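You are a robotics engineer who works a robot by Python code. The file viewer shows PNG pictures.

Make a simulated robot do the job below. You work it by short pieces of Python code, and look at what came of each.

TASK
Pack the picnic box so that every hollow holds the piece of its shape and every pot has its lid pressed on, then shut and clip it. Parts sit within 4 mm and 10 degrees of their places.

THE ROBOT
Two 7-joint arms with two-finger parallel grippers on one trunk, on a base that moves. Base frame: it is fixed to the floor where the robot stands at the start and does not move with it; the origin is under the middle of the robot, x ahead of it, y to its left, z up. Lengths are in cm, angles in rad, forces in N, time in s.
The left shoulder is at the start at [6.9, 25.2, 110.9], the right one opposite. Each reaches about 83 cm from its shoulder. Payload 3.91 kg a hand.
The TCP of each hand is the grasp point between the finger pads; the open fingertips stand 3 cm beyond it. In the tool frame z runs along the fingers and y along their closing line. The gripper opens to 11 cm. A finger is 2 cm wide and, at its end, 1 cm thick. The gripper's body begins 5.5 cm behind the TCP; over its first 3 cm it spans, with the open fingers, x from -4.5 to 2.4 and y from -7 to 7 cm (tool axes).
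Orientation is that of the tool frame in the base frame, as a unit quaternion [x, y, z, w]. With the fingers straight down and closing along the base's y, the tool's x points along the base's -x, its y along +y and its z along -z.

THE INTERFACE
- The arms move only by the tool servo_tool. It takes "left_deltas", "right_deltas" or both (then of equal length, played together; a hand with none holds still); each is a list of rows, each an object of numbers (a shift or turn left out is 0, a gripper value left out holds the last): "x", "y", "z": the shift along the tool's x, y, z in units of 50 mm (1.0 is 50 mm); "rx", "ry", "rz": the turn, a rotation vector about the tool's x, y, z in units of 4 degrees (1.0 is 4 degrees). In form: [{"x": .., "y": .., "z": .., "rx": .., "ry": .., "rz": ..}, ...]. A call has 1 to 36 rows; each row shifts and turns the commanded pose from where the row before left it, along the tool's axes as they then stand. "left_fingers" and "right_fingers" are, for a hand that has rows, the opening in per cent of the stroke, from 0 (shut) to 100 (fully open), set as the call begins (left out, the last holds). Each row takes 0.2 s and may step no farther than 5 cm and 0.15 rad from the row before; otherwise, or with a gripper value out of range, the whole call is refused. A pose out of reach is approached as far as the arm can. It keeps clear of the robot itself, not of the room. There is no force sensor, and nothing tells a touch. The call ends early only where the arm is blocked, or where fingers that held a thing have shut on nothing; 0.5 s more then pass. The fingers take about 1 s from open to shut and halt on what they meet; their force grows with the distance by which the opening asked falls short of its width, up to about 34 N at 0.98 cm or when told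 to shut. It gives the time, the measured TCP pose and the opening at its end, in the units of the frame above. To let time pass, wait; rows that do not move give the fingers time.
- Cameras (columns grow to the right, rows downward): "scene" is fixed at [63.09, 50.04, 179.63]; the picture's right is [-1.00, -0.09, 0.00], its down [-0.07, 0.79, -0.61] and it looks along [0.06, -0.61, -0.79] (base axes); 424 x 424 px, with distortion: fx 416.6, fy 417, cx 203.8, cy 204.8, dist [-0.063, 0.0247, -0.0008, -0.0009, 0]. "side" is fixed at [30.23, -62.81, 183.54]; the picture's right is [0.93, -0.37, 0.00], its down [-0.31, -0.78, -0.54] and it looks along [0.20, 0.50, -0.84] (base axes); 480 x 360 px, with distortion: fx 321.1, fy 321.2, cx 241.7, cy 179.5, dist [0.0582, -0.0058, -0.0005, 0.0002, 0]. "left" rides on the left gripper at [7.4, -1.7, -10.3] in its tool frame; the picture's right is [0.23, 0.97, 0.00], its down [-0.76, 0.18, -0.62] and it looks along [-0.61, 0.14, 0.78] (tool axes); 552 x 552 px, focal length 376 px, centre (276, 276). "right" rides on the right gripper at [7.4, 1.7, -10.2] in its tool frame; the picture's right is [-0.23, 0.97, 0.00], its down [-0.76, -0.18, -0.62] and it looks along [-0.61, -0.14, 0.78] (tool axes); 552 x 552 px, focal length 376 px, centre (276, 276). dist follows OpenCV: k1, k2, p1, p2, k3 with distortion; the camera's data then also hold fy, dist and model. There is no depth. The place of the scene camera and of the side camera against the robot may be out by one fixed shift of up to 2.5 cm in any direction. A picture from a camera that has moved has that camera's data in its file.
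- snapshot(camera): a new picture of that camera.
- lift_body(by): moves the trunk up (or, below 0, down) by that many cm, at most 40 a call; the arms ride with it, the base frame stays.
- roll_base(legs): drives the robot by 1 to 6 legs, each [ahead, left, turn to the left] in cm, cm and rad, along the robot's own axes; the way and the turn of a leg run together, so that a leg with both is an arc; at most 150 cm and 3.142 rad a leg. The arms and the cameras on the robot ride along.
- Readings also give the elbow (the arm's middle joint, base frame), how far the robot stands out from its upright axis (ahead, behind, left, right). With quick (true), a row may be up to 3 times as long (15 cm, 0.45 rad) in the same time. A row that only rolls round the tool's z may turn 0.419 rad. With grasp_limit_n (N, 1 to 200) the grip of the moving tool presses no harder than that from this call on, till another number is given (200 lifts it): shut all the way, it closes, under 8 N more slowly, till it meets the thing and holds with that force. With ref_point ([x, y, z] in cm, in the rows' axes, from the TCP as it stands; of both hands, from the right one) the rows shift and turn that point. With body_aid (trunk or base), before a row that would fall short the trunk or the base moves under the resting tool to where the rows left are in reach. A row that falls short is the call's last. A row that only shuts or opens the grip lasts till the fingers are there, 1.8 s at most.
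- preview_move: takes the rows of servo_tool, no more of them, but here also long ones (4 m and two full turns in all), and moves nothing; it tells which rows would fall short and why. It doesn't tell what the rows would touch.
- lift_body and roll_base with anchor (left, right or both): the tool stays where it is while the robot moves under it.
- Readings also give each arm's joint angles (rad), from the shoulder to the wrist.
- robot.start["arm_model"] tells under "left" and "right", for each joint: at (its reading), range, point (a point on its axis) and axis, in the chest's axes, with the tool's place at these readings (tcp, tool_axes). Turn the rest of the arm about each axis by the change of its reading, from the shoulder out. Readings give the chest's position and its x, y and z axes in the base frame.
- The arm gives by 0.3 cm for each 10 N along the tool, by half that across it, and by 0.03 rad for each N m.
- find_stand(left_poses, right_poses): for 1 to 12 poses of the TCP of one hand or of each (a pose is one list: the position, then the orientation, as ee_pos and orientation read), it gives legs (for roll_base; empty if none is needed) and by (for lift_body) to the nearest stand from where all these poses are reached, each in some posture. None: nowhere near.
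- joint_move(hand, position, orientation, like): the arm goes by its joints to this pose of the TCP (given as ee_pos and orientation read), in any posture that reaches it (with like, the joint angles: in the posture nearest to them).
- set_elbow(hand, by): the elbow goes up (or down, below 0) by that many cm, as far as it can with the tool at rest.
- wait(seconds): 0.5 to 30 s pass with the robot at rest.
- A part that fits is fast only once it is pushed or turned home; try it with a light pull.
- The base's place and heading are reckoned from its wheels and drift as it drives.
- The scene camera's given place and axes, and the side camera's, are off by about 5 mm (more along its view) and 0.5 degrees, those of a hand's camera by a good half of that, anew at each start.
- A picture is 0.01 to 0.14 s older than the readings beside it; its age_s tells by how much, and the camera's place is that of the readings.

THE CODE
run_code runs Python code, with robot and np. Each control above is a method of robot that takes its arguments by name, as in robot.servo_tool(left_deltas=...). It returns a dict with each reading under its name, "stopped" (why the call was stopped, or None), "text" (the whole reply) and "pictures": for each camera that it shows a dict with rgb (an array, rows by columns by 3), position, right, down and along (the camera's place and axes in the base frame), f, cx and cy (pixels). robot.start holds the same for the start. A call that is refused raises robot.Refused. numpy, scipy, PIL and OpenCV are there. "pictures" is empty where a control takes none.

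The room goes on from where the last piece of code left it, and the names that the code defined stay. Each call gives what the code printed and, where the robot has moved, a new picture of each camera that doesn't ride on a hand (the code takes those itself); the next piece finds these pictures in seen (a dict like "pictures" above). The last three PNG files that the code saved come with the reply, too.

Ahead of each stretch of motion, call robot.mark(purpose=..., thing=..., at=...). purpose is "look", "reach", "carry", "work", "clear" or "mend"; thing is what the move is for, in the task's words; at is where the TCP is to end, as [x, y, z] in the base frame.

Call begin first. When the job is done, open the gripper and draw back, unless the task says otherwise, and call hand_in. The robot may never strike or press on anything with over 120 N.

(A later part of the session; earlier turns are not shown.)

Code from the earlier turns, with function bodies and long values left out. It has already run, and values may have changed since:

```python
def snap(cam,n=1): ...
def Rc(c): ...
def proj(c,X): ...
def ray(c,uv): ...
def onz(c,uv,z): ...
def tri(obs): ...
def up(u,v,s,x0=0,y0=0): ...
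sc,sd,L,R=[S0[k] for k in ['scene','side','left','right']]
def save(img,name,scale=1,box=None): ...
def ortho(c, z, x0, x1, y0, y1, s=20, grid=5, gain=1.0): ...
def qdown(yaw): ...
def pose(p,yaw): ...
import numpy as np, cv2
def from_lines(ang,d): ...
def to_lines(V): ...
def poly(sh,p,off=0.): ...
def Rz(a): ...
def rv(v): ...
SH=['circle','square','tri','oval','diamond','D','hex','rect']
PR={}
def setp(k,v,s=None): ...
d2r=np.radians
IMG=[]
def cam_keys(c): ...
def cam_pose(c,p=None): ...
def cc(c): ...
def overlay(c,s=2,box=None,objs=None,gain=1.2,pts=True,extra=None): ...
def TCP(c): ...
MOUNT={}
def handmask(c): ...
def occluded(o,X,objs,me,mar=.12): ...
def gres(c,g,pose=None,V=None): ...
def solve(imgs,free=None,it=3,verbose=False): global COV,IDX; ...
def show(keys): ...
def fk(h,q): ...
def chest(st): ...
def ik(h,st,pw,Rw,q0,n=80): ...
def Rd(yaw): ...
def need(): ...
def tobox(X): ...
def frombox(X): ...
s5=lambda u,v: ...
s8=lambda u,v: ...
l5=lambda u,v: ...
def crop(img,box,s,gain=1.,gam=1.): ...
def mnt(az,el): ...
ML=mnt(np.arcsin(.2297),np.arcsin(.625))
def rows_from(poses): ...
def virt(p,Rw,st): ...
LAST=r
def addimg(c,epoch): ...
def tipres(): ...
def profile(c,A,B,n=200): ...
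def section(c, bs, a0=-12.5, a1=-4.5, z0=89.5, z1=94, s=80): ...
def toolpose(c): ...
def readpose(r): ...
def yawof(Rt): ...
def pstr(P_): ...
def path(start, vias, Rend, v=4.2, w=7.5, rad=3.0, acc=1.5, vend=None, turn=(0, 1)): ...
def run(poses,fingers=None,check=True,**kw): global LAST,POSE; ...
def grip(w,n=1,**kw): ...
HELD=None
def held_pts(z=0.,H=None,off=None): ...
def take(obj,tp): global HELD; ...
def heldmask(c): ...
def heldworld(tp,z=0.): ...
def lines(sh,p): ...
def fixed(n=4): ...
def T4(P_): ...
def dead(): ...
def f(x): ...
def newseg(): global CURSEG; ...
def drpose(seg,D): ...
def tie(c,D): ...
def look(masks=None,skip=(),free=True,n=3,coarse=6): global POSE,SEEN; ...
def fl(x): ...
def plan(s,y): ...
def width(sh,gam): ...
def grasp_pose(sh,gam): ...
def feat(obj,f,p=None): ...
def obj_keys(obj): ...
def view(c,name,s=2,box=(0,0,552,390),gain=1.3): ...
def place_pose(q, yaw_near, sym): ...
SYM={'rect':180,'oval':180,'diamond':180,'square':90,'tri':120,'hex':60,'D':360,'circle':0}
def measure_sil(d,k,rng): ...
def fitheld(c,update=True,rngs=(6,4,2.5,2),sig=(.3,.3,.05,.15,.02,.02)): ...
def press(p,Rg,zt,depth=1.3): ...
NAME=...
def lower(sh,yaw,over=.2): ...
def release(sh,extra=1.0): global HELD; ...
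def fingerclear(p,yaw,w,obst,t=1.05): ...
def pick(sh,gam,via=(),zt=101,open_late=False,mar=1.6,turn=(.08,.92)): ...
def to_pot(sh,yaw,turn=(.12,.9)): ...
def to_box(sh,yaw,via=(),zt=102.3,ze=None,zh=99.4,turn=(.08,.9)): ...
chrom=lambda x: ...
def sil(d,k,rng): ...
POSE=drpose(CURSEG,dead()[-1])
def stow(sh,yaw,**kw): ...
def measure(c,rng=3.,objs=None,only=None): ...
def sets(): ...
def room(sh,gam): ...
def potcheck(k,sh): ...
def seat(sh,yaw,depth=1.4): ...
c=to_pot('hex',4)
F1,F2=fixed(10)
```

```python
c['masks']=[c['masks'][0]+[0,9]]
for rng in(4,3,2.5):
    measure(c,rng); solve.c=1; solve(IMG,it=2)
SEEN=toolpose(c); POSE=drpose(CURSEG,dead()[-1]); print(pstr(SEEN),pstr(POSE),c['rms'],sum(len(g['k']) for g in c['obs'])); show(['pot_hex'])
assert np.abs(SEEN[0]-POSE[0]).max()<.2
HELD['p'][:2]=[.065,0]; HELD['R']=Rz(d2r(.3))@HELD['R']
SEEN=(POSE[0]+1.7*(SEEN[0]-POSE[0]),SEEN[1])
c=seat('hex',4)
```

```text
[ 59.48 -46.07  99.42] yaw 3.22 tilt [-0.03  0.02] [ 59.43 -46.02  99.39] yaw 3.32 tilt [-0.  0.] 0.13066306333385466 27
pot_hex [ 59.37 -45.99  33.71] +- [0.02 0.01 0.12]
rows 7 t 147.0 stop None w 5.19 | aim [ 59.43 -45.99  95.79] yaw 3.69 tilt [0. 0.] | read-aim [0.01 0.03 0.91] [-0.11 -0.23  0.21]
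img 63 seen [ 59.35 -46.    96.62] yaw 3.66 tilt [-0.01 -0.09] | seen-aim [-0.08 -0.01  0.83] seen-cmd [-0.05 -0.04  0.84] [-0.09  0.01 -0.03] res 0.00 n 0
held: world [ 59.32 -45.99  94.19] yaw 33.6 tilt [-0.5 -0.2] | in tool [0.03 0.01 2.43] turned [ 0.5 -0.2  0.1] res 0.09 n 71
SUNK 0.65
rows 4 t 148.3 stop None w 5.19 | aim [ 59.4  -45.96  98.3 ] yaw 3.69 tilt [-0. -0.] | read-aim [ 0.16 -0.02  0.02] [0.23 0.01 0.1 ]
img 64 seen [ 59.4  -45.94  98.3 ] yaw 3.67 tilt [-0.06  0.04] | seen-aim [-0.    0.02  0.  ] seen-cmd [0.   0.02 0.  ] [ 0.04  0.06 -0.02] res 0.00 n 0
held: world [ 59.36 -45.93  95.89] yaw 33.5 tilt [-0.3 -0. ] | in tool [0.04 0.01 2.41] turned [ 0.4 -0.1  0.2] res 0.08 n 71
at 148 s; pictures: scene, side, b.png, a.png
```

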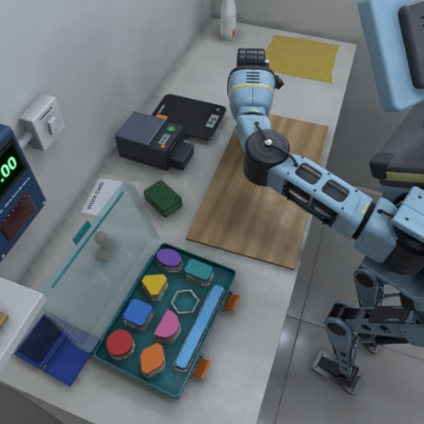

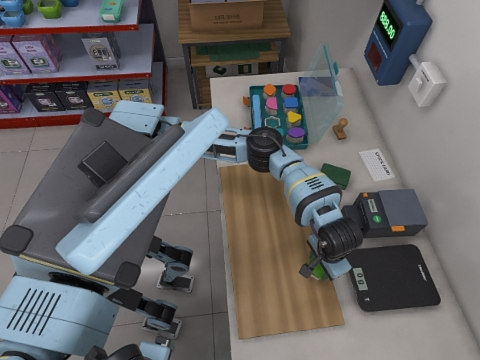

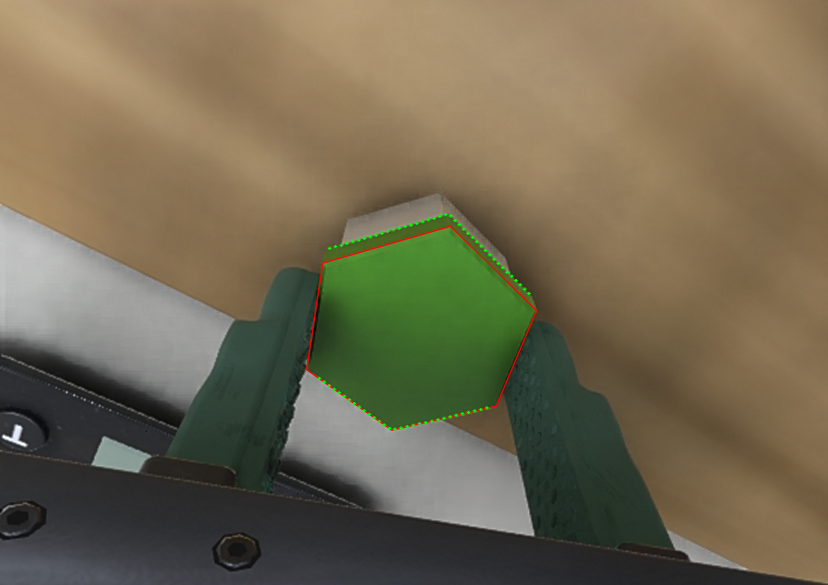

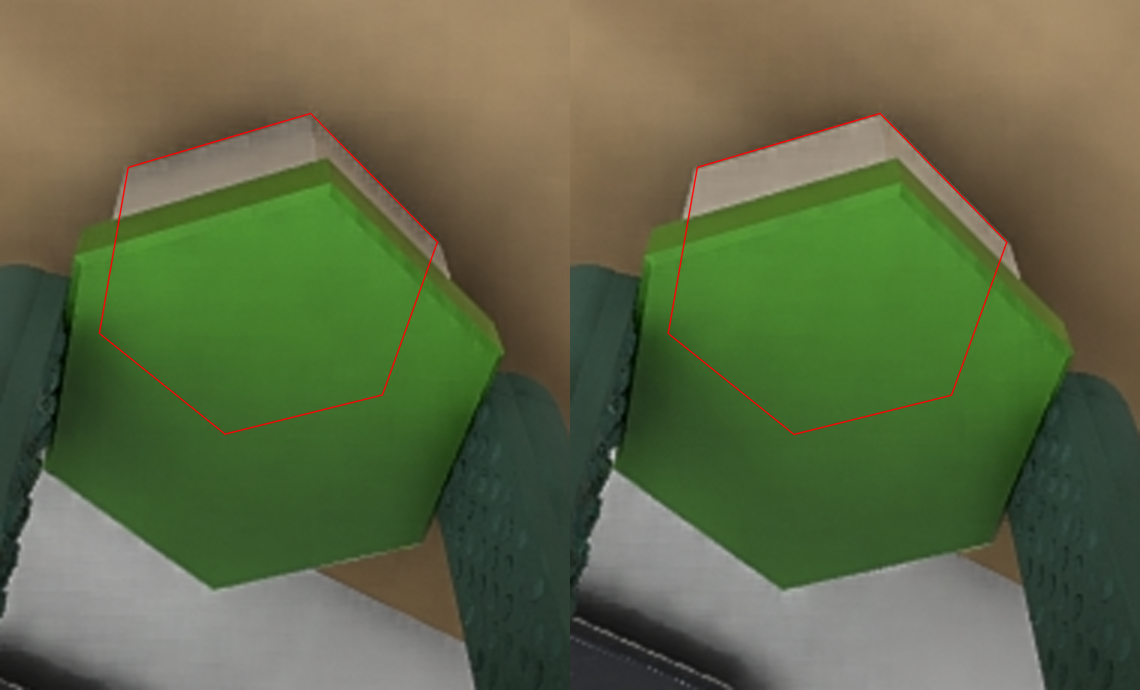

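```python
stow('hex',10)
save(np.hstack([crop(F1['rgb'],(35,170,170,360),6,1.4),crop(F2['rgb'],(285,30,361,157),9,1.4)[:1140]]),'c.png')
```

```text
rows 19 t 152.4 stop None w 5.19 | aim [71.45  9.55 99.4 ] yaw 10.23 tilt [0. 0.] | read-aim [-0.02 -0.02 -0.07] [ 0.12 -0.1  -0.01]
img 65 seen [71.48  9.53 99.4 ] yaw 10.20 tilt [-0.08  0.01] | seen-aim [ 0.03 -0.02 -0.  ] seen-cmd [ 0.03 -0.02 -0.  ] [ 0.01  0.08 -0.02] res 0.15 n 83
ring_hex [ 71.41   9.55 -19.85] +- [0.01 0.01 0.08]
zr [92.1] +- [0.06]
zb [90.73] +- [0.06]
held: world [71.62  9.46 96.77] yaw 41.1 tilt [3.7 0.3] | in tool [-0.13 -0.09  2.62] turned [-4.  -0.4 -1. ] res 0.32 n 70
off hollow [ 0.21 -0.09]
Traceback (most recent call last):
  File "code57", line 2, in <module>
    stow('hex',10)
    ~~~~^^^^^^^^^^
  File "code42", line 5, in stow
    assert c['rms']<.35 and np.abs(e).max()<.3 and np.abs(np.degrees(q[4:])).max()<2.5
           ^^^^^^^^^^^^^^^^^^^^^^^^^^^^^^^^^^^^^^^^^^^^^^^^^^^^^^^^^^^^^^^^^^^^^^^^^^^
AssertionError
at 153 s; pictures: scene, side, a.png, b.png
```

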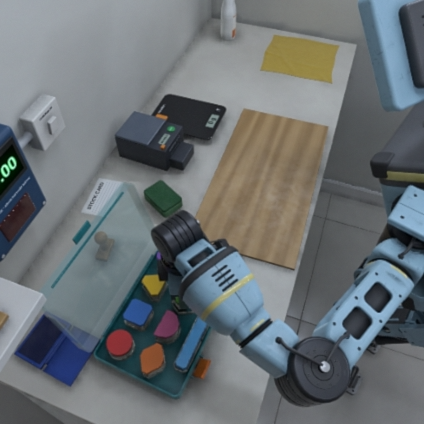

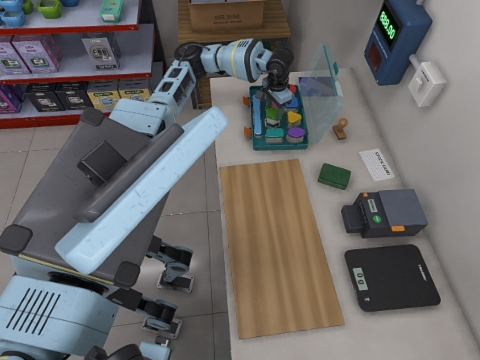

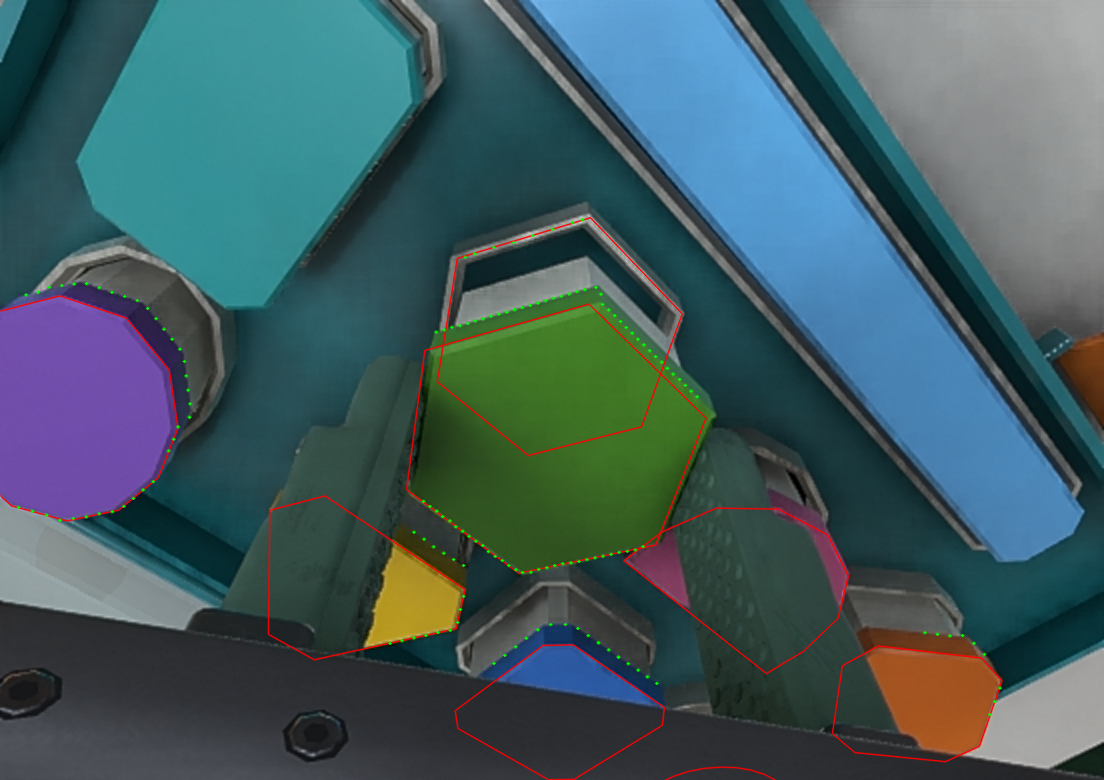

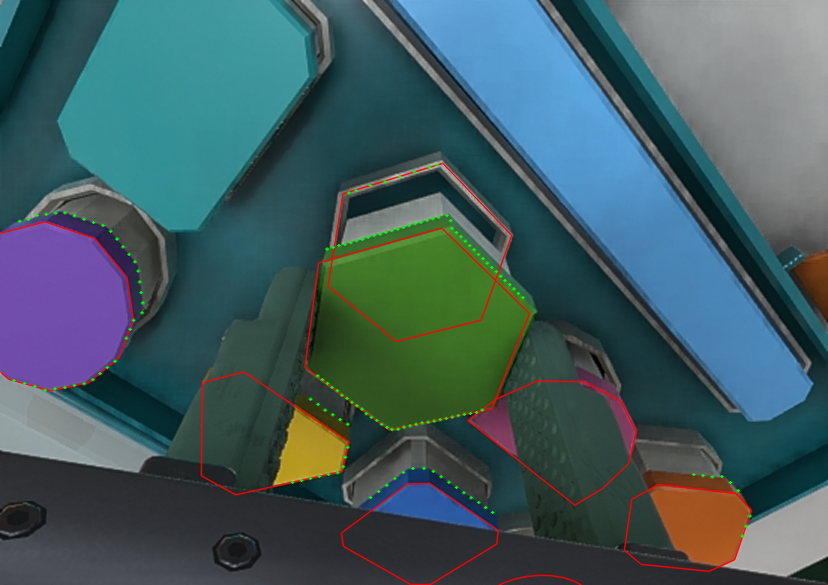

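```python
fitheld.__defaults__=(True,(2.5,2,2),(.3,.3,.05,.15,.02,.02))
fitheld(IMG[-1],update=False)
c=lower('hex',10,over=.15); view(c,'a.png',1.5)
assert PR['zr'][0]-(SEEN[0][2]-HELD['below'])>.75
release('hex')
save(np.hstack([crop(F1['rgb'],(35,170,170,360),6,1.4),crop(F2['rgb'],(285,30,361,157),9,1.4)[:1140]]),'c.png')
```

```text
held: world [71.45  9.53 96.98] yaw 39.7 tilt [ 0.3 -0.2] | in tool [0.03 0.01 2.42] turned [-0.6 -0.3  0.3] res 0.26 n 72
rows 5 t 153.8 stop None w 5.19 | aim [71.45  9.55 97.  ] yaw 10.23 tilt [0. 0.] | read-aim [0.05 0.   0.13] [ 0.12 -0.1  -0.01]
img 66 seen [71.45  9.47 97.11] yaw 10.20 tilt [-0.11  0.07] | seen-aim [-0.   -0.08  0.12] seen-cmd [ 0.01 -0.09  0.12] [ 0.07  0.11 -0.03] res 0.13 n 111
held: world [71.38  9.45 94.8 ] yaw 40.1 tilt [-0.4  0.7] | in tool [ 0.06 -0.01  2.31] turned [ 0.   0.8 -0.1] res 0.10 n 71
pot bottom below rim 0.9377708666584681
rows 1 t 154.3 stop None w 6.18 | aim [71.44  9.55 97.  ] yaw 10.23 tilt [-0. -0.] | read-aim [ 0.07 -0.03  0.12] [ 0.12 -0.1  -0.01]
at 154 s; pictures: scene, side, a.png, c.png
```

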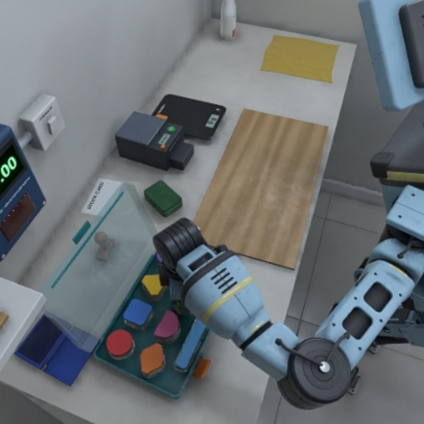

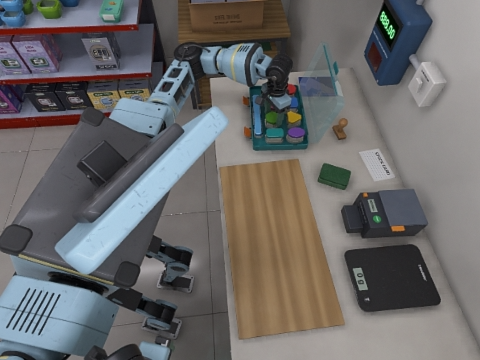

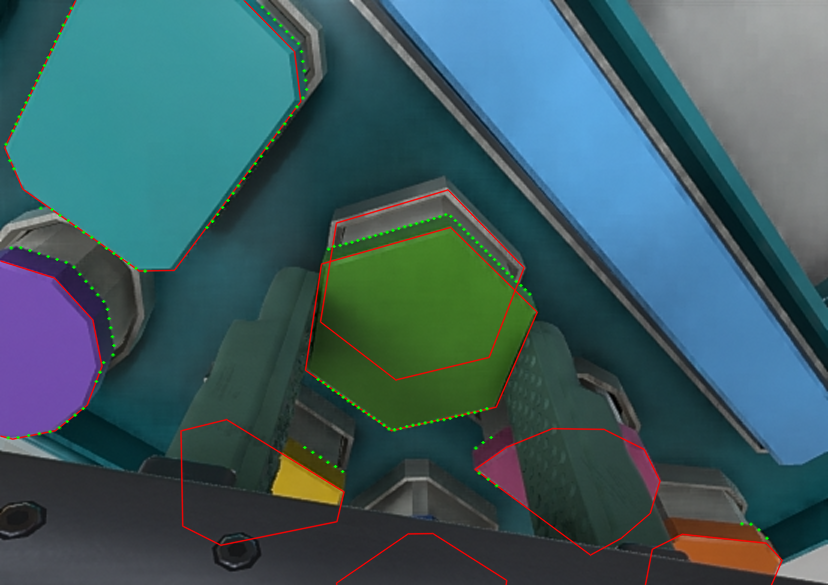

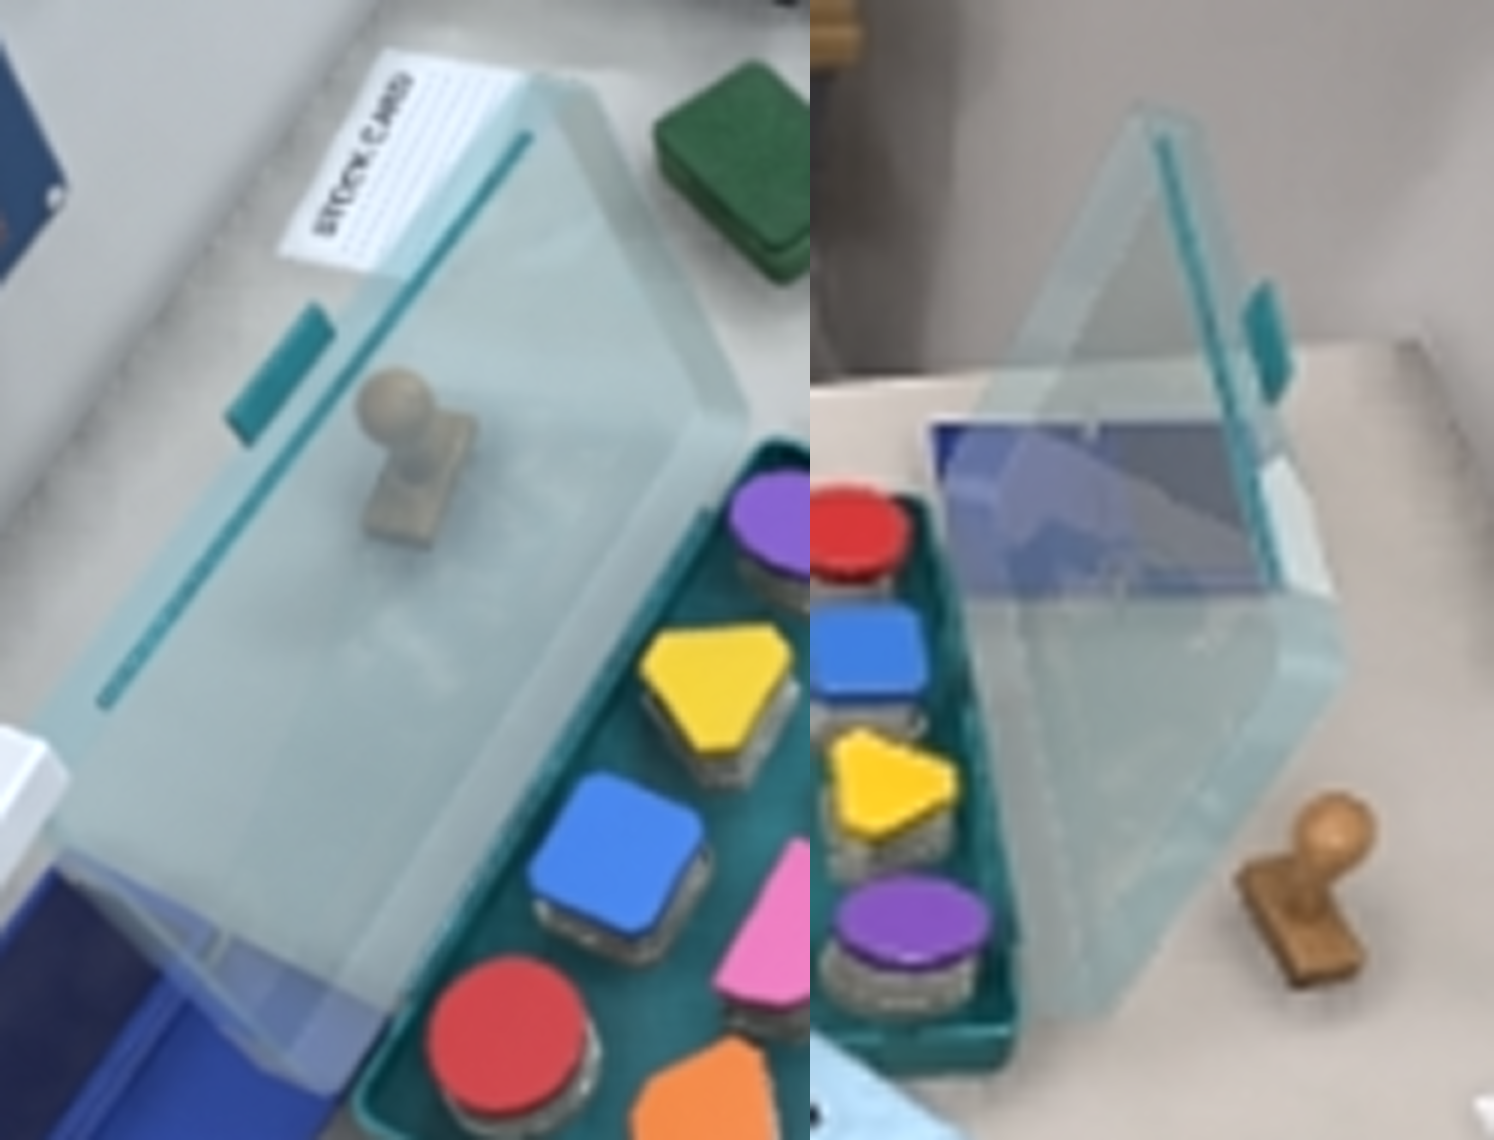

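```python
solve(IMG,it=2)
BA=np.mean([PR['ring_'+s][2] for s in('bar','hex','D','square','tri')])
m=np.mean([PR['ring_'+s][:2] for s in('circle','square','tri','oval')],0); BC=np.r_[m-Rz(BA)[:2,:2]@[5.56,0],0]; print(np.degrees(BA),BC)
for s in SH: print(s,'off',(PR['set_'+s][:2]-PR['ring_'+s][:2]).round(2),'yaw %.1f'%((np.degrees(PR['set_'+s][2]-BA)+15)%30-15),'z %.2f'%PR['set_'+s][3])
SC,SD=cc(sc),cc(sd)
s6=lambda u,v:(SC,up(u,v,6,35,170)); s9=lambda u,v:(SD,up(u-810,v,9,285,30))
for n,o in {'bead L':[s6(102,707),s9(1160,138)],'bead R':[s6(529,134),s9(1277,590)],'tab root L':[s6(249,447),s9(1245,316)],'tab tip L':[s6(226,418),s9(1268,281)],'tab root R':[s6(335,333),s9(1268,404)],'tab tip R':[s6(316,303),s9(1292,366)],'top rim R':[s6(578,85),s9(1283,660)],'top plate R':[s6(540,78),s9(1342,665)]}.items():
    X,e=tri(o); print(n,tobox(X).round(2),e)
def sec(i,b0,b1,**kw): return section(cc(IMG[i]),np.linspace(b0,b1,15),**kw)
kw=dict(a0=8,a1=14,z0=90,z1=95,s=80)
ims=[sec(44,0,3,**kw),sec(23,3,6,**kw),sec(37,-1.5,1,**kw)]
kw=dict(a0=-14.5,a1=-8.5,z0=89.5,z1=94.5,s=80)
im2=[sec(2,-8.5,-7,**kw),sec(58,8.3,9.2,**kw),sec(30,7.5,9,**kw)]
save(np.vstack([np.hstack(ims),np.hstack(im2)]),'a.png')
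save(np.hstack([crop(IMG[8]['rgb'],(380,0,540,110),4,1.4),crop(IMG[31]['rgb'],(380,245,490,355),4,1.4),crop(IMG[58]['rgb'],(420,0,530,110),4,1.4)]),'b.png')
```

```text
-19.814327802556313 [74.57802087 12.33048367  0.        ]
circle off [-0.07 -0.08] yaw 4.4 z 94.78
square off [-0.05  0.03] yaw -0.1 z 94.73
tri off [-0.11 -0.07] yaw 0.1 z 94.82
oval off [ 0.12 -0.03] yaw 0.3 z 94.78
diamond off [-0.13 -0.06] yaw -1.7 z 94.77
D off [ 0.09 -0.14] yaw -0.2 z 94.76
hex off [-0.03 -0.1 ] yaw -0.0 z 94.80
rect off [ 0.11 -0.02] yaw -0.3 z 94.77
bead L [ 15.25  12.   112.81] [[-0.0, -0.0], [-0.0, 0.0]]
bead R [ 15.33 -12.15 112.5 ] [[0.1, 0.0], [0.1, -0.0]]
tab root L [ 16.94   2.4  112.18] [[-0.0, -0.0], [-0.0, 0.0]]
tab tip L [ 17.38   2.42 113.63] [[-0.1, -0.1], [-0.1, 0.0]]
tab root R [ 16.9   -2.44 112.21] [[0.1, 0.0], [0.0, -0.0]]
tab tip R [ 17.27  -2.41 113.77] [[-0.3, -0.2], [-0.2, 0.1]]
top rim R [ 15.12 -15.04 112.1 ] [[0.2, 0.1], [0.2, -0.1]]
top plate R [ 16.99 -15.08 111.72] [[-0.6, -0.4], [-0.5, 0.2]]
at 154 s; pictures: a.png, b.png
```

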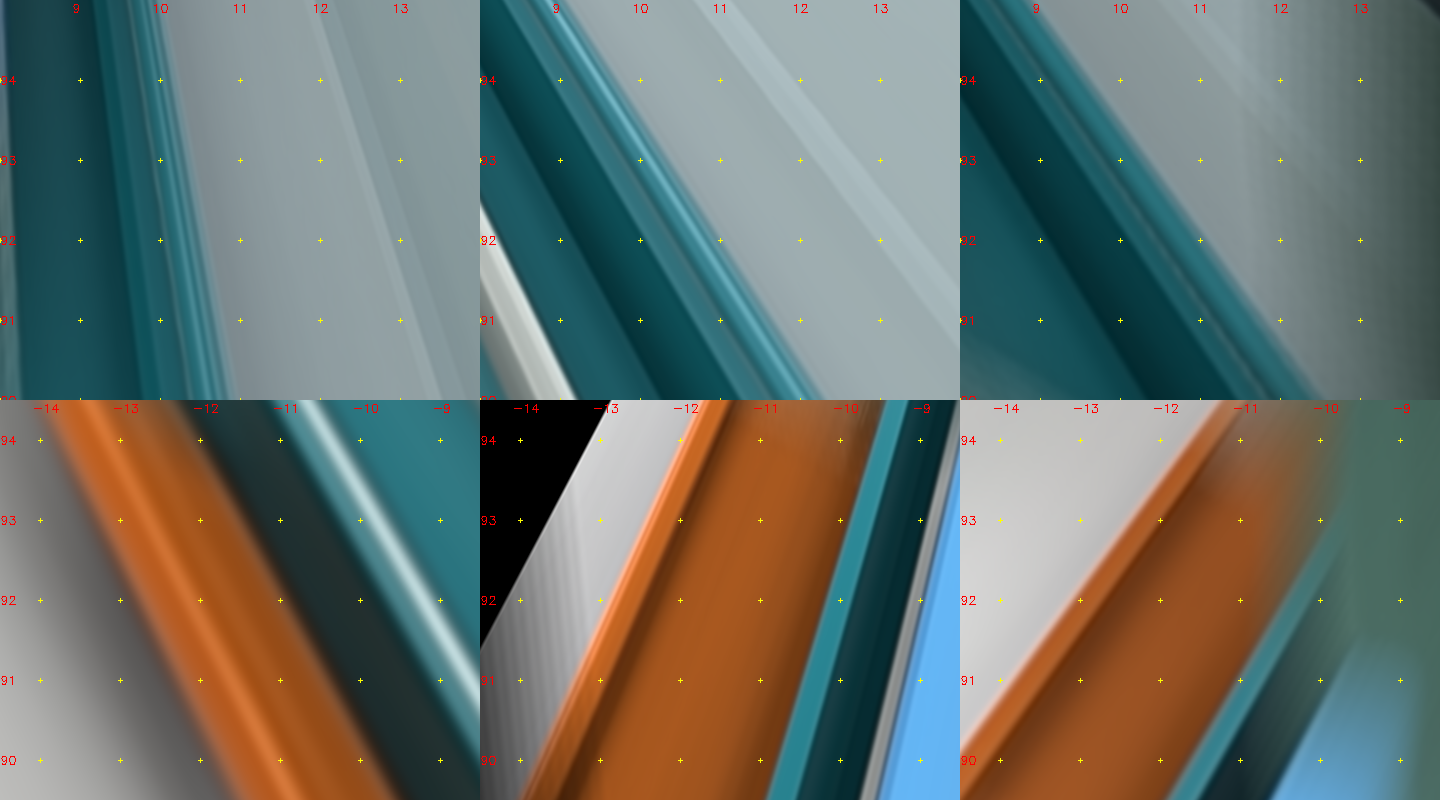

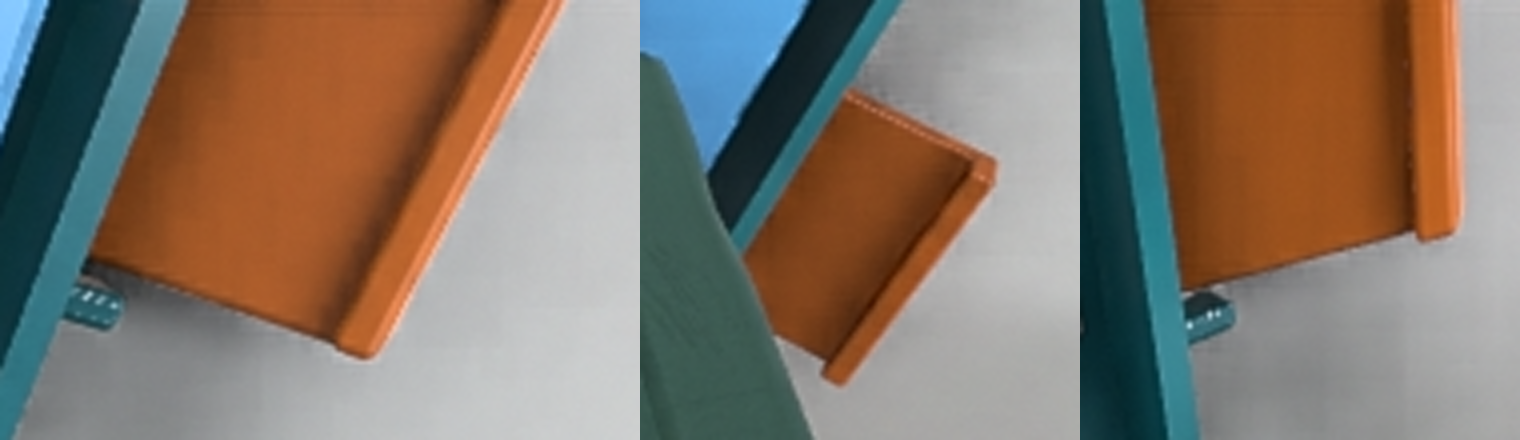

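```python
HG=np.array([10.15,92.8]); TH0=104.
def tabpt(th,rad=21.6,nor=None):
    t=d2r(th); nor=NOR if nor is None else nor
    v=HG+rad*np.array([-np.cos(t),np.sin(t)])+nor*np.array([np.sin(t),np.cos(t)]); return np.array([v[0],0,v[1]])
NOR=(np.array([17.22,113.3])-HG)@[np.sin(d2r(TH0)),np.cos(d2r(TH0))]; print(NOR,tabpt(TH0),tabpt(0))
def Rt_(tilt,yaw=0): return Rz(BA)@rv([0,-d2r(tilt),0])@Rd(yaw)
def at(Xb,tilt,yaw=0,ref=(0,0,2.5)):
    Rw=Rt_(tilt,yaw); return frombox(Xb)-Rw@np.array(ref),Rw
def pv(poses): return robot.preview_move(left_deltas=rows_from([POSE]+poses))['text']
for yaw in(0,179):
  for t0_,t1_ in((20,45),(15,40),(25,50)):
    W=[(POSE[0]+[0,0,4],POSE[1]),at([6,0,115],t0_*.6,yaw*.6+12),at(tabpt(TH0,25),t0_,yaw),at(tabpt(TH0),t0_,yaw)]
    W+=[at(tabpt(th),t0_+(t1_-t0_)*(1-th/TH0),yaw) for th in np.linspace(TH0,0,9)[1:]]
    W+=[at([-15,0,95],t1_,yaw),at([-15,-7.8,91.5],30,yaw),at([-11.5,-7.8,93.5],30,yaw),at([-15,0,94],30,yaw),at([-15,7.8,91.5],30,yaw),at([-11.5,7.8,93.5],30,yaw)]
    print(yaw,t0_,t1_,pv(W))
print(LAST['text'])
```

```text
1.9005919249781045 [ 17.21964917   0.         113.29859289] [-11.45         0.          94.70059192]
0 20 45 left hand would fall short: row 3, 4, 5, 14, 15, 17, 18 (row 3: joint 7 at its end (1 is at the shoulder); short by 4.2 cm and 0.087 rad; another posture of the arm reaches the last pose; with body_aid the robot looks for a place from which the rows are in reach)
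0 15 40 left hand would fall short: row 3, 4, 5, 14, 15, 17, 18 (row 3: joint 7 at its end (1 is at the shoulder); short by 5.3 cm and 0.087 rad; another posture of the arm reaches the last pose; with body_aid the robot looks for a place from which the rows are in reach)
0 25 50 left hand would fall short: row 3, 4, 13, 14, 15, 17, 18 (row 3: joint 7 at its end (1 is at the shoulder); short by 2.8 cm and 0.07 rad; another posture of the arm reaches the last pose; with body_aid the robot looks for a place from which the rows are in reach)
179 20 45 left hand would fall short: row 13, 14, 15 (row 13: joint 2 at its end (1 is at the shoulder); short by 0.3 cm and 0.0 rad; another posture of the arm reaches the last pose; with body_aid the robot looks for a place from which the rows are in reach)
179 15 40 left hand would fall short: row 3, 14, 15 (row 3: the arm is stretched; short by 0.3 cm and 0.017 rad; another posture of the arm reaches the last pose; with body_aid the robot looks for a place from which the rows are in reach)
179 25 50 left hand would fall short: row 13, 14, 15 (row 13: joint 2, 4 at its end (1 is at the shoulder); short by 1.0 cm and 0.0 rad; another posture of the arm reaches the last pose; with body_aid the robot looks for a place from which the rows are in reach)
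time: 154.3
left_ee_pos: [71.51, 9.52, 97.12]
left_orientation: [-0.089, 0.996, 0.001, 0.001]
left_grip_width: 6.18
left_joint angles: [2.009, 1.59, -1.339, 1.801, -1.534, 1.728, -2.159]
left_elbow: [48.06, 29.12, 110.87]
right_ee_pos: [15.39, -56.73, 111.94]
right_orientation: [0.292, 0.957, 0.0, 0.0]
right_grip_width: 11.0
right_joint angles: [0.543, 2.07, 0.541, 2.321, 2.314, -1.595, 0.892]
right_elbow: [-14.33, -63.7, 127.81]
left joints allow a turn about the tool's z of: [0.698, -5.061]
trunk travel left (down, up): [-37.0, 14.5]
robot x, y, heading: [8.15, -14.28, -0.585]
stands out: [45.1, 30.1, 64.3, 61.5]
chest position: [12.36, -17.22, 111.63]
chest axes: [[0.7247, -0.4861, -0.4884], [0.5571, 0.8305, 0.0], [0.4056, -0.2721, 0.8726]]
at 154 s; pictures: scene, side
```

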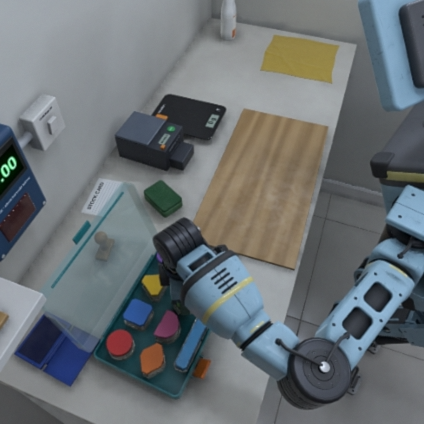

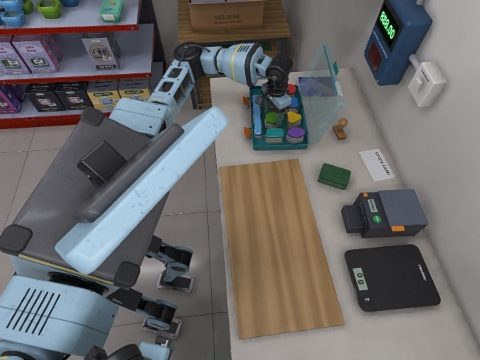

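```python
for t0_,t1_,tc in ((22,42,15),(22,42,10),(22,42,20),(22,38,15)):
    yaw=179.9
    W=[(POSE[0]+[0,0,4],POSE[1]),at([6,0,115],t0_*.6,yaw*.6+12),at(tabpt(TH0,25),t0_,yaw),at(tabpt(TH0),t0_,yaw)]
    W+=[at(tabpt(th),t0_+(t1_-t0_)*(1-th/TH0),yaw) for th in np.linspace(TH0,0,9)[1:]]
    W+=[at([-14,0,95.5],t1_-8,yaw),at([-14.8,-7.8,94],tc,yaw),at([-14.8,-7.8,91.5],tc,yaw),at([-11.7,-7.8,93.3],tc,yaw),at([-14.5,0,94],tc,yaw),at([-14.8,7.8,91.5],tc,yaw),at([-11.7,7.8,93.3],tc,yaw)]
    print(yaw,t0_,t1_,tc,pv(W))
st=(8.15,-14.28,-33.5); q=np.array(LAST['left_joint angles'])
for w_ in W:
    q,e,m,el=ik('left',st,w_[0],w_[1],q); print(w_[0].round(0),q.round(2),round(e,3),el.round(0))
```

```text
179.9 22 42 15 every row is in reach
179.9 22 42 10 every row is in reach
179.9 22 42 20 left hand would fall short: row 14, 15 (row 14: joint 4 at its end (1 is at the shoulder); short by 1.0 cm and 0.017 rad; another posture of the arm reaches the last pose; with body_aid the robot looks for a place from which the rows are in reach)
179.9 22 38 15 every row is in reach
[ 71.  10. 101.] [ 1.43  1.57 -0.65  1.79 -1.51  1.84 -2.16] 0.0 [ 49.  29. 112.]
[ 80.  10. 117.] [ 2.51  1.29 -1.3   1.31 -1.7   2.01 -0.83] 0.03 [ 54.  23. 117.]
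[ 91.   7. 119.] [ 2.53  0.97 -1.37  0.74 -1.83  1.76 -0.04] 0.0 [ 58.  14. 121.]
[ 90.   7. 116.] [ 2.42  1.08 -1.3   0.94 -1.82  1.74  0.04] 0.0 [ 58.  17. 118.]
[ 85.   8. 117.] [ 2.34  1.24 -1.15  1.23 -1.81  1.82  0.16] 0.0 [ 55.  21. 116.]
[ 81.  10. 117.] [ 2.17  1.39 -0.94  1.49 -1.77  1.86  0.25] 0.0 [ 53.  25. 113.]
[ 76.  12. 115.] [ 1.55  1.57 -0.36  1.71 -1.66  1.79  0.33] 0.0 [ 48.  29. 113.]
[ 72.  13. 113.] [ 1.24  2.13 -0.53  1.91 -1.24  1.18  0.29] 0.0 [ 37.  32. 125.]
[ 68.  15. 110.] [ 1.47  2.2  -0.78  2.08 -1.3   1.1   0.31] 0.0 [ 32.  34. 123.]
[ 65.  16. 106.] [ 1.63  2.28 -1.    2.23 -1.38  0.99  0.31] 0.0 [ 29.  35. 121.]
[ 63.  16. 102.] [ 1.65  2.37 -1.2   2.33 -1.5   0.81  0.32] 0.0 [ 26.  34. 121.]
[62. 17. 97.] [ 1.52  2.4  -1.36  2.38 -1.69  0.53  0.42] 0.0 [ 26.  34. 123.]
[60. 17. 98.] [ 1.57  2.43 -1.29  2.38 -1.5   0.75  0.29] 0.0 [ 25.  34. 123.]
[57. 10. 96.] [ 1.35  2.25 -1.    2.48 -1.48  1.    0.62] 0.0 [ 32.  33. 125.]
[57. 10. 94.] [ 1.28  2.23 -1.05  2.49 -1.58  0.91  0.68] 0.0 [ 34.  32. 125.]
[60.  9. 96.] [ 1.2   2.17 -0.9   2.4  -1.49  0.96  0.66] 0.0 [ 36.  32. 125.]
[60. 17. 96.] [ 1.37  2.32 -1.13  2.28 -1.36  0.94  0.28] 0.0 [ 30.  33. 125.]
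[63. 25. 94.] [ 1.24  2.33 -1.26  2.05 -1.18  0.77 -0.06] 0.0 [ 31.  32. 127.]
[66. 24. 96.] [ 1.2   2.27 -1.14  1.98 -1.16  0.85 -0.04] 0.0 [ 34.  32. 127.]
at 154 s; pictures: scene, side
```

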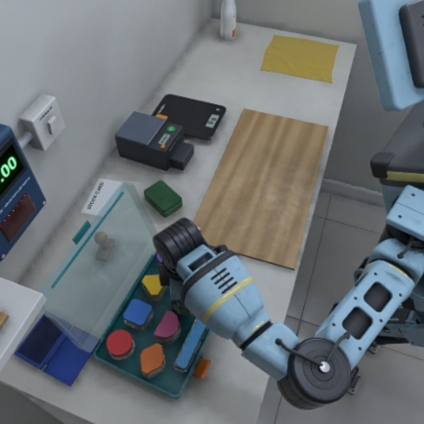

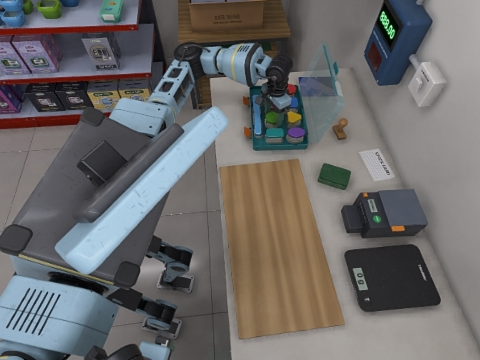

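```python
POSE=drpose(CURSEG,dead()[-1])
G=at(tabpt(TH0),22,180); pre=G[0]-3.3*G[1][:,2]
robot.mark(purpose='reach',thing="tab of the picnic box's cover",at=fl(G[0]))
ps=path(POSE,[POSE[0]+[0,0,7],frombox([3.5,-.5,117]),pre],G[1],rad=[4,7],turn=(.08,.95),w=8)
for p_ in ps[::3]: print(tobox(p_[0]+3*p_[1][:,2]).round(1),tobox(p_[0]+p_[1]@[7.4,-1.7,-10.3]).round(1))
run(ps)
c=look(skip=sets()); view(c,'a.png'); print(LAST['text'])
def tabquad(th): return np.array([frombox(tabpt(th,r)+[0,b,0]) for r,b in((20.45,-2.45),(22.05,-2.45),(22.05,2.45),(20.45,2.45))])
def bead(th): return np.array([frombox(tabpt(th,20.5,.2)+[0,b,0]) for b in(-7,7)])
save(overlay(c,2,(0,0,552,390),objs=[],extra=[tabquad(TH0),bead(TH0)]),'a.png')
```

```text
[-2.  -3.7 94. ] [ -7.6  -8.9 107.3]
[-1.9 -3.7 98.9] [ -6.7  -9.3 112.3]
[ -0.8  -3.4 103.4] [ -3.6  -9.4 117.2]
[  0.8  -2.7 106.9] [  0.1  -8.3 121.1]
[  2.6  -1.9 110. ] [  3.7  -6.4 124.7]
[  5.3  -1.2 112.7] [  7.4  -3.9 127.6]
[  8.9  -0.6 114.6] [ 11.4  -1.1 129.7]
[ 14.1  -0.1 115.6] [ 16.1   1.5 130.7]
rows 23 t 159.2 stop None w 6.18 | aim [ 88.73   7.23 118.68] yaw 160.19 tilt [20.19 -7.28] | read-aim [-0.06 -0.01 -0.06] [-0.04  0.    0.1 ]
img 67 seen [ 88.67   7.33 118.66] yaw 160.14 tilt [20.21 -7.23] | seen-aim [-0.06  0.1  -0.01] seen-cmd [-0.05  0.09 -0.01] [ 0.07 -0.02 -0.05] res 0.20 n 133
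time: 159.2
left_ee_pos: [88.67, 7.22, 118.62]
left_orientation: [0.967, -0.168, 0.188, 0.033]
left_grip_width: 6.18
left_joint angles: [2.47, 1.051, -1.23, 0.894, -1.885, 1.827, 0.017]
left_elbow: [57.46, 16.01, 118.65]
right_ee_pos: [15.4, -56.73, 111.94]
right_orientation: [0.292, 0.957, 0.0, 0.0]
right_grip_width: 11.0
right_joint angles: [0.55, 2.075, 0.538, 2.318, 2.32, -1.595, 0.888]
right_elbow: [-14.44, -63.72, 128.07]
left joints allow a turn about the tool's z of: [2.967, -2.967]
trunk travel left (down, up): [-37.0, 14.5]
robot x, y, heading: [8.14, -14.28, -0.585]
stands out: [59.6, 30.1, 68.3, 61.5]
chest position: [12.37, -17.07, 111.46]
chest axes: [[0.7238, -0.4855, -0.4903], [0.557, 0.8305, 0.0], [0.4072, -0.2731, 0.8715]]
at 159 s; pictures: scene, side, a.png
```

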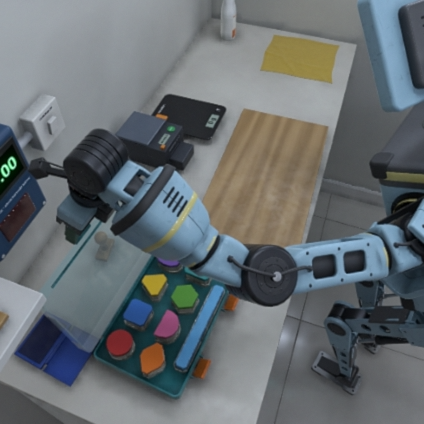

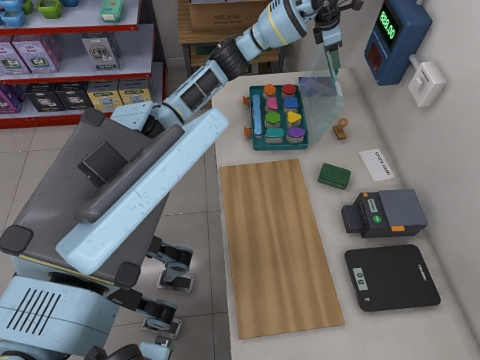

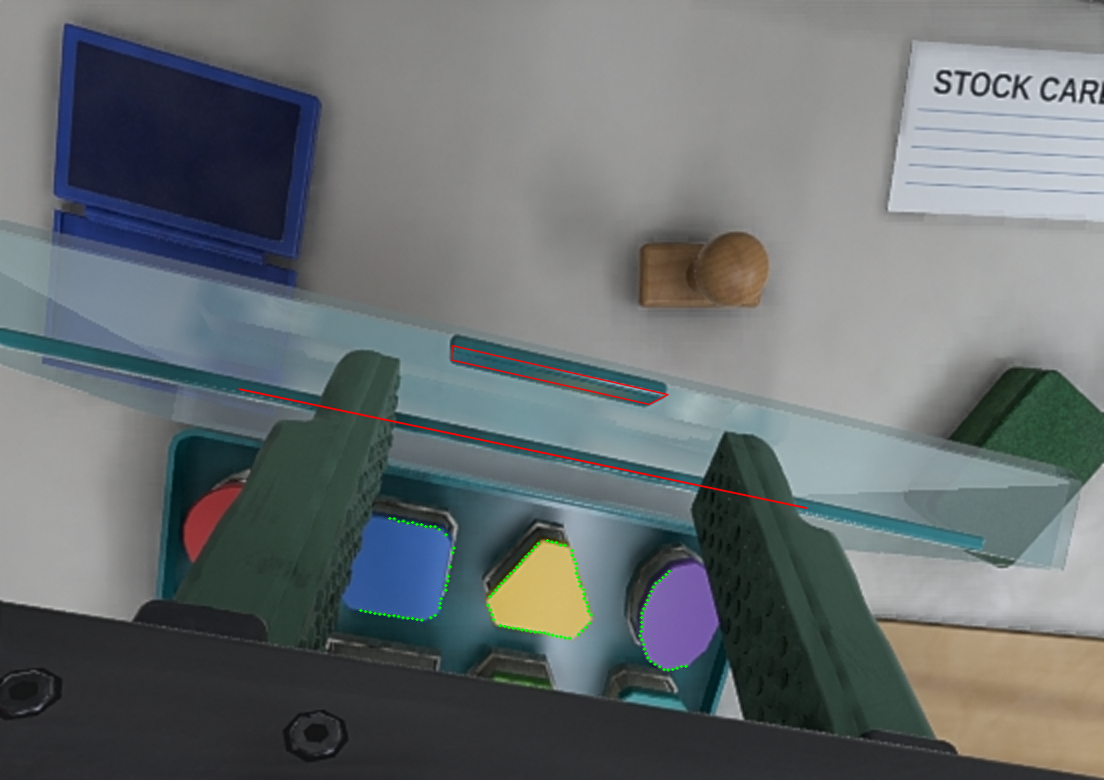

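```python
B1,B2=fixed(8)
NOR=2.02; G=at(tabpt(TH0),22,180)
run(path(POSE,[G[0]],G[1],vend=.7),fingers=6.6)
grip(0,grasp_limit_n=10)
c=look(skip=sets(),free=False)
save(overlay(c,2,(0,0,552,390),objs=[],extra=[tabquad(TH0),bead(TH0)]),'a.png')
f1,f2=fixed(); save(np.hstack([crop(f1['rgb'],(45,190,125,270),8,1.4),crop(f2['rgb'],(300,30,380,110),8,1.4)]),'b.png')
```

```text
rows 4 t 160.3 stop None w 6.58 | aim [ 90.01   6.77 115.59] yaw 160.19 tilt [20.19 -7.28] | read-aim [-0.06  0.09 -0.03] [ 0.07 -0.13  0.01]
rows 1 t 161.9 stop None w 4.97 | aim [ 90.01   6.77 115.59] yaw 160.19 tilt [20.19 -7.28] | read-aim [-0.09  0.12  0.15] [-0.06 -0.22 -0.01]
img 68 seen [ 89.9    6.84 115.64] yaw 159.99 tilt [20.49 -7.41] | seen-aim [-0.11  0.07  0.05] seen-cmd [-0.1   0.07  0.06] [-0.06 -0.35 -0.2 ] res 0.21 n 70
at 162 s; pictures: scene, side, a.png, b.png
```

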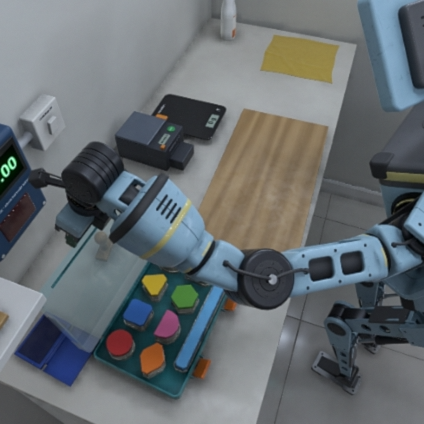

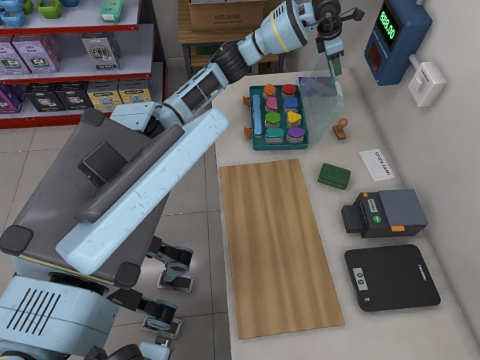

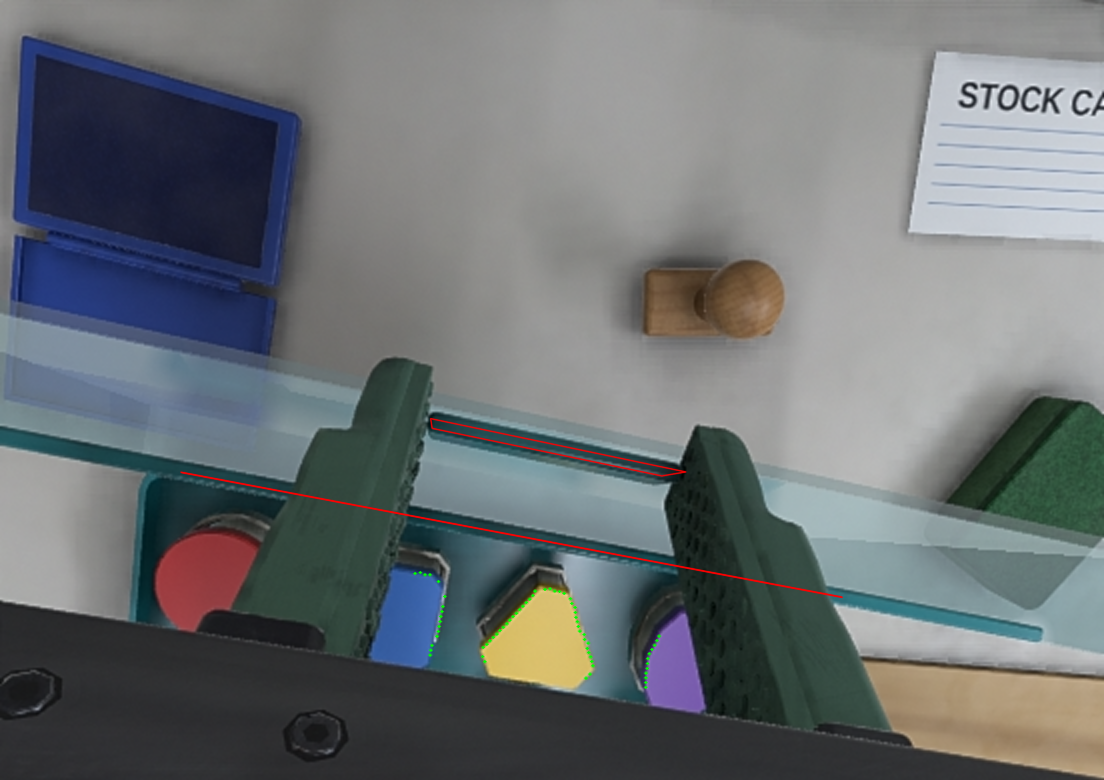

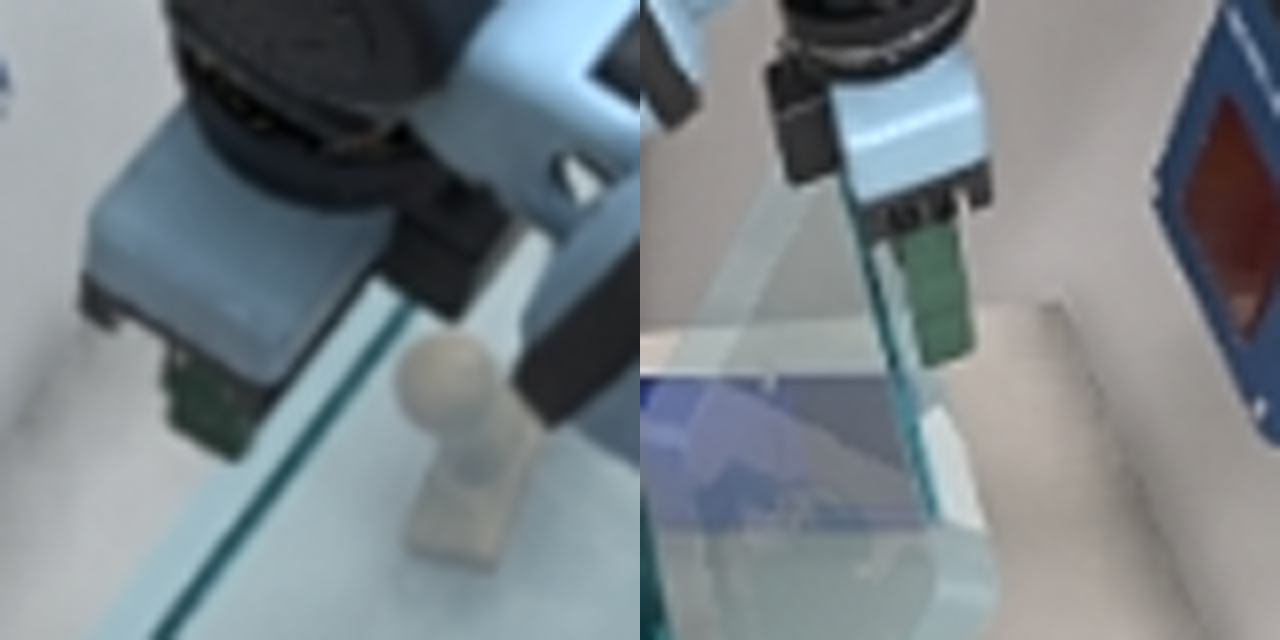

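```python
def swing(th): return at(tabpt(th),22+20*(1-th/TH0),180)
u=np.linspace(0,1,23); e=.5-.5*np.cos(np.pi*u); e=.9*e+.1*u
ths=TH0+(1.0-TH0)*e
robot.mark(purpose='work',thing="picnic box's cover",at=fl(swing(0)[0]))
run([POSE]+[swing(t) for t in ths[1:]])
def glance(n=3):
    c=snap('left',n); c['w']=LAST['left_grip_width']; c['epoch']=1; c['id']=-1; c['R0']=Rc(c)
    return c
def glance_cmd(n=3):
    c=glance(n); p,Rt=drpose(CURSEG,dead()[-1]); c['position']=p+Rt@MOUNT['left'][0]; c['right'],c['down'],c['along']=(Rt@ML).T; c['R0']=Rc(c); return c
def boxrim(z=92.8): return np.array([frombox([a,b,z]) for a,b in((-10,-15.5),(10,-15.5),(10,15.5),(-10,15.5))])
c=glance_cmd()
save(overlay(c,2,(0,0,552,390),extra=[tabquad(1),bead(1)]),'a.png')
f1,f2=fixed(); save(np.hstack([overlay(f1,5,(85,230,250,405),objs=[],extra=[boxrim()]),overlay(f2,7,(230,55,330,180),objs=[],extra=[boxrim()])]),'b.png')
print(LAST['text'])
```

```text
rows 22 t 166.7 stop None w 4.97 | aim [62.27 16.76 97.06] yaw 160.19 tilt [ 35.93 -12.95] | read-aim [-0.1  -0.   -0.07] [-0.17 -0.41  0.05]
time: 166.7
left_ee_pos: [62.17, 16.76, 96.99]
left_orientation: [0.919, -0.16, 0.355, 0.062]
left_grip_width: 4.97
left_joint angles: [2.426, 2.402, -1.66, 2.4, -1.819, 1.136, 0.26]
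left_elbow: [23.68, 34.93, 102.86]
right_ee_pos: [15.45, -56.71, 111.95]
right_orientation: [0.292, 0.957, 0.0, 0.0]
right_grip_width: 11.0
right_joint angles: [0.55, 2.073, 0.538, 2.318, 2.32, -1.595, 0.888]
right_elbow: [-14.36, -63.61, 128.11]
left joints allow a turn about the tool's z of: [3.316, -2.793]
trunk travel left (down, up): [-37.0, 14.5]
robot x, y, heading: [8.15, -14.28, -0.585]
stands out: [38.0, 30.1, 61.0, 61.4]
chest position: [12.42, -17.04, 111.49]
chest axes: [[0.7237, -0.4857, -0.4902], [0.557, 0.8305, -0.0005], [0.4073, -0.2727, 0.8716]]
at 167 s; pictures: scene, side, a.png, b.png
```

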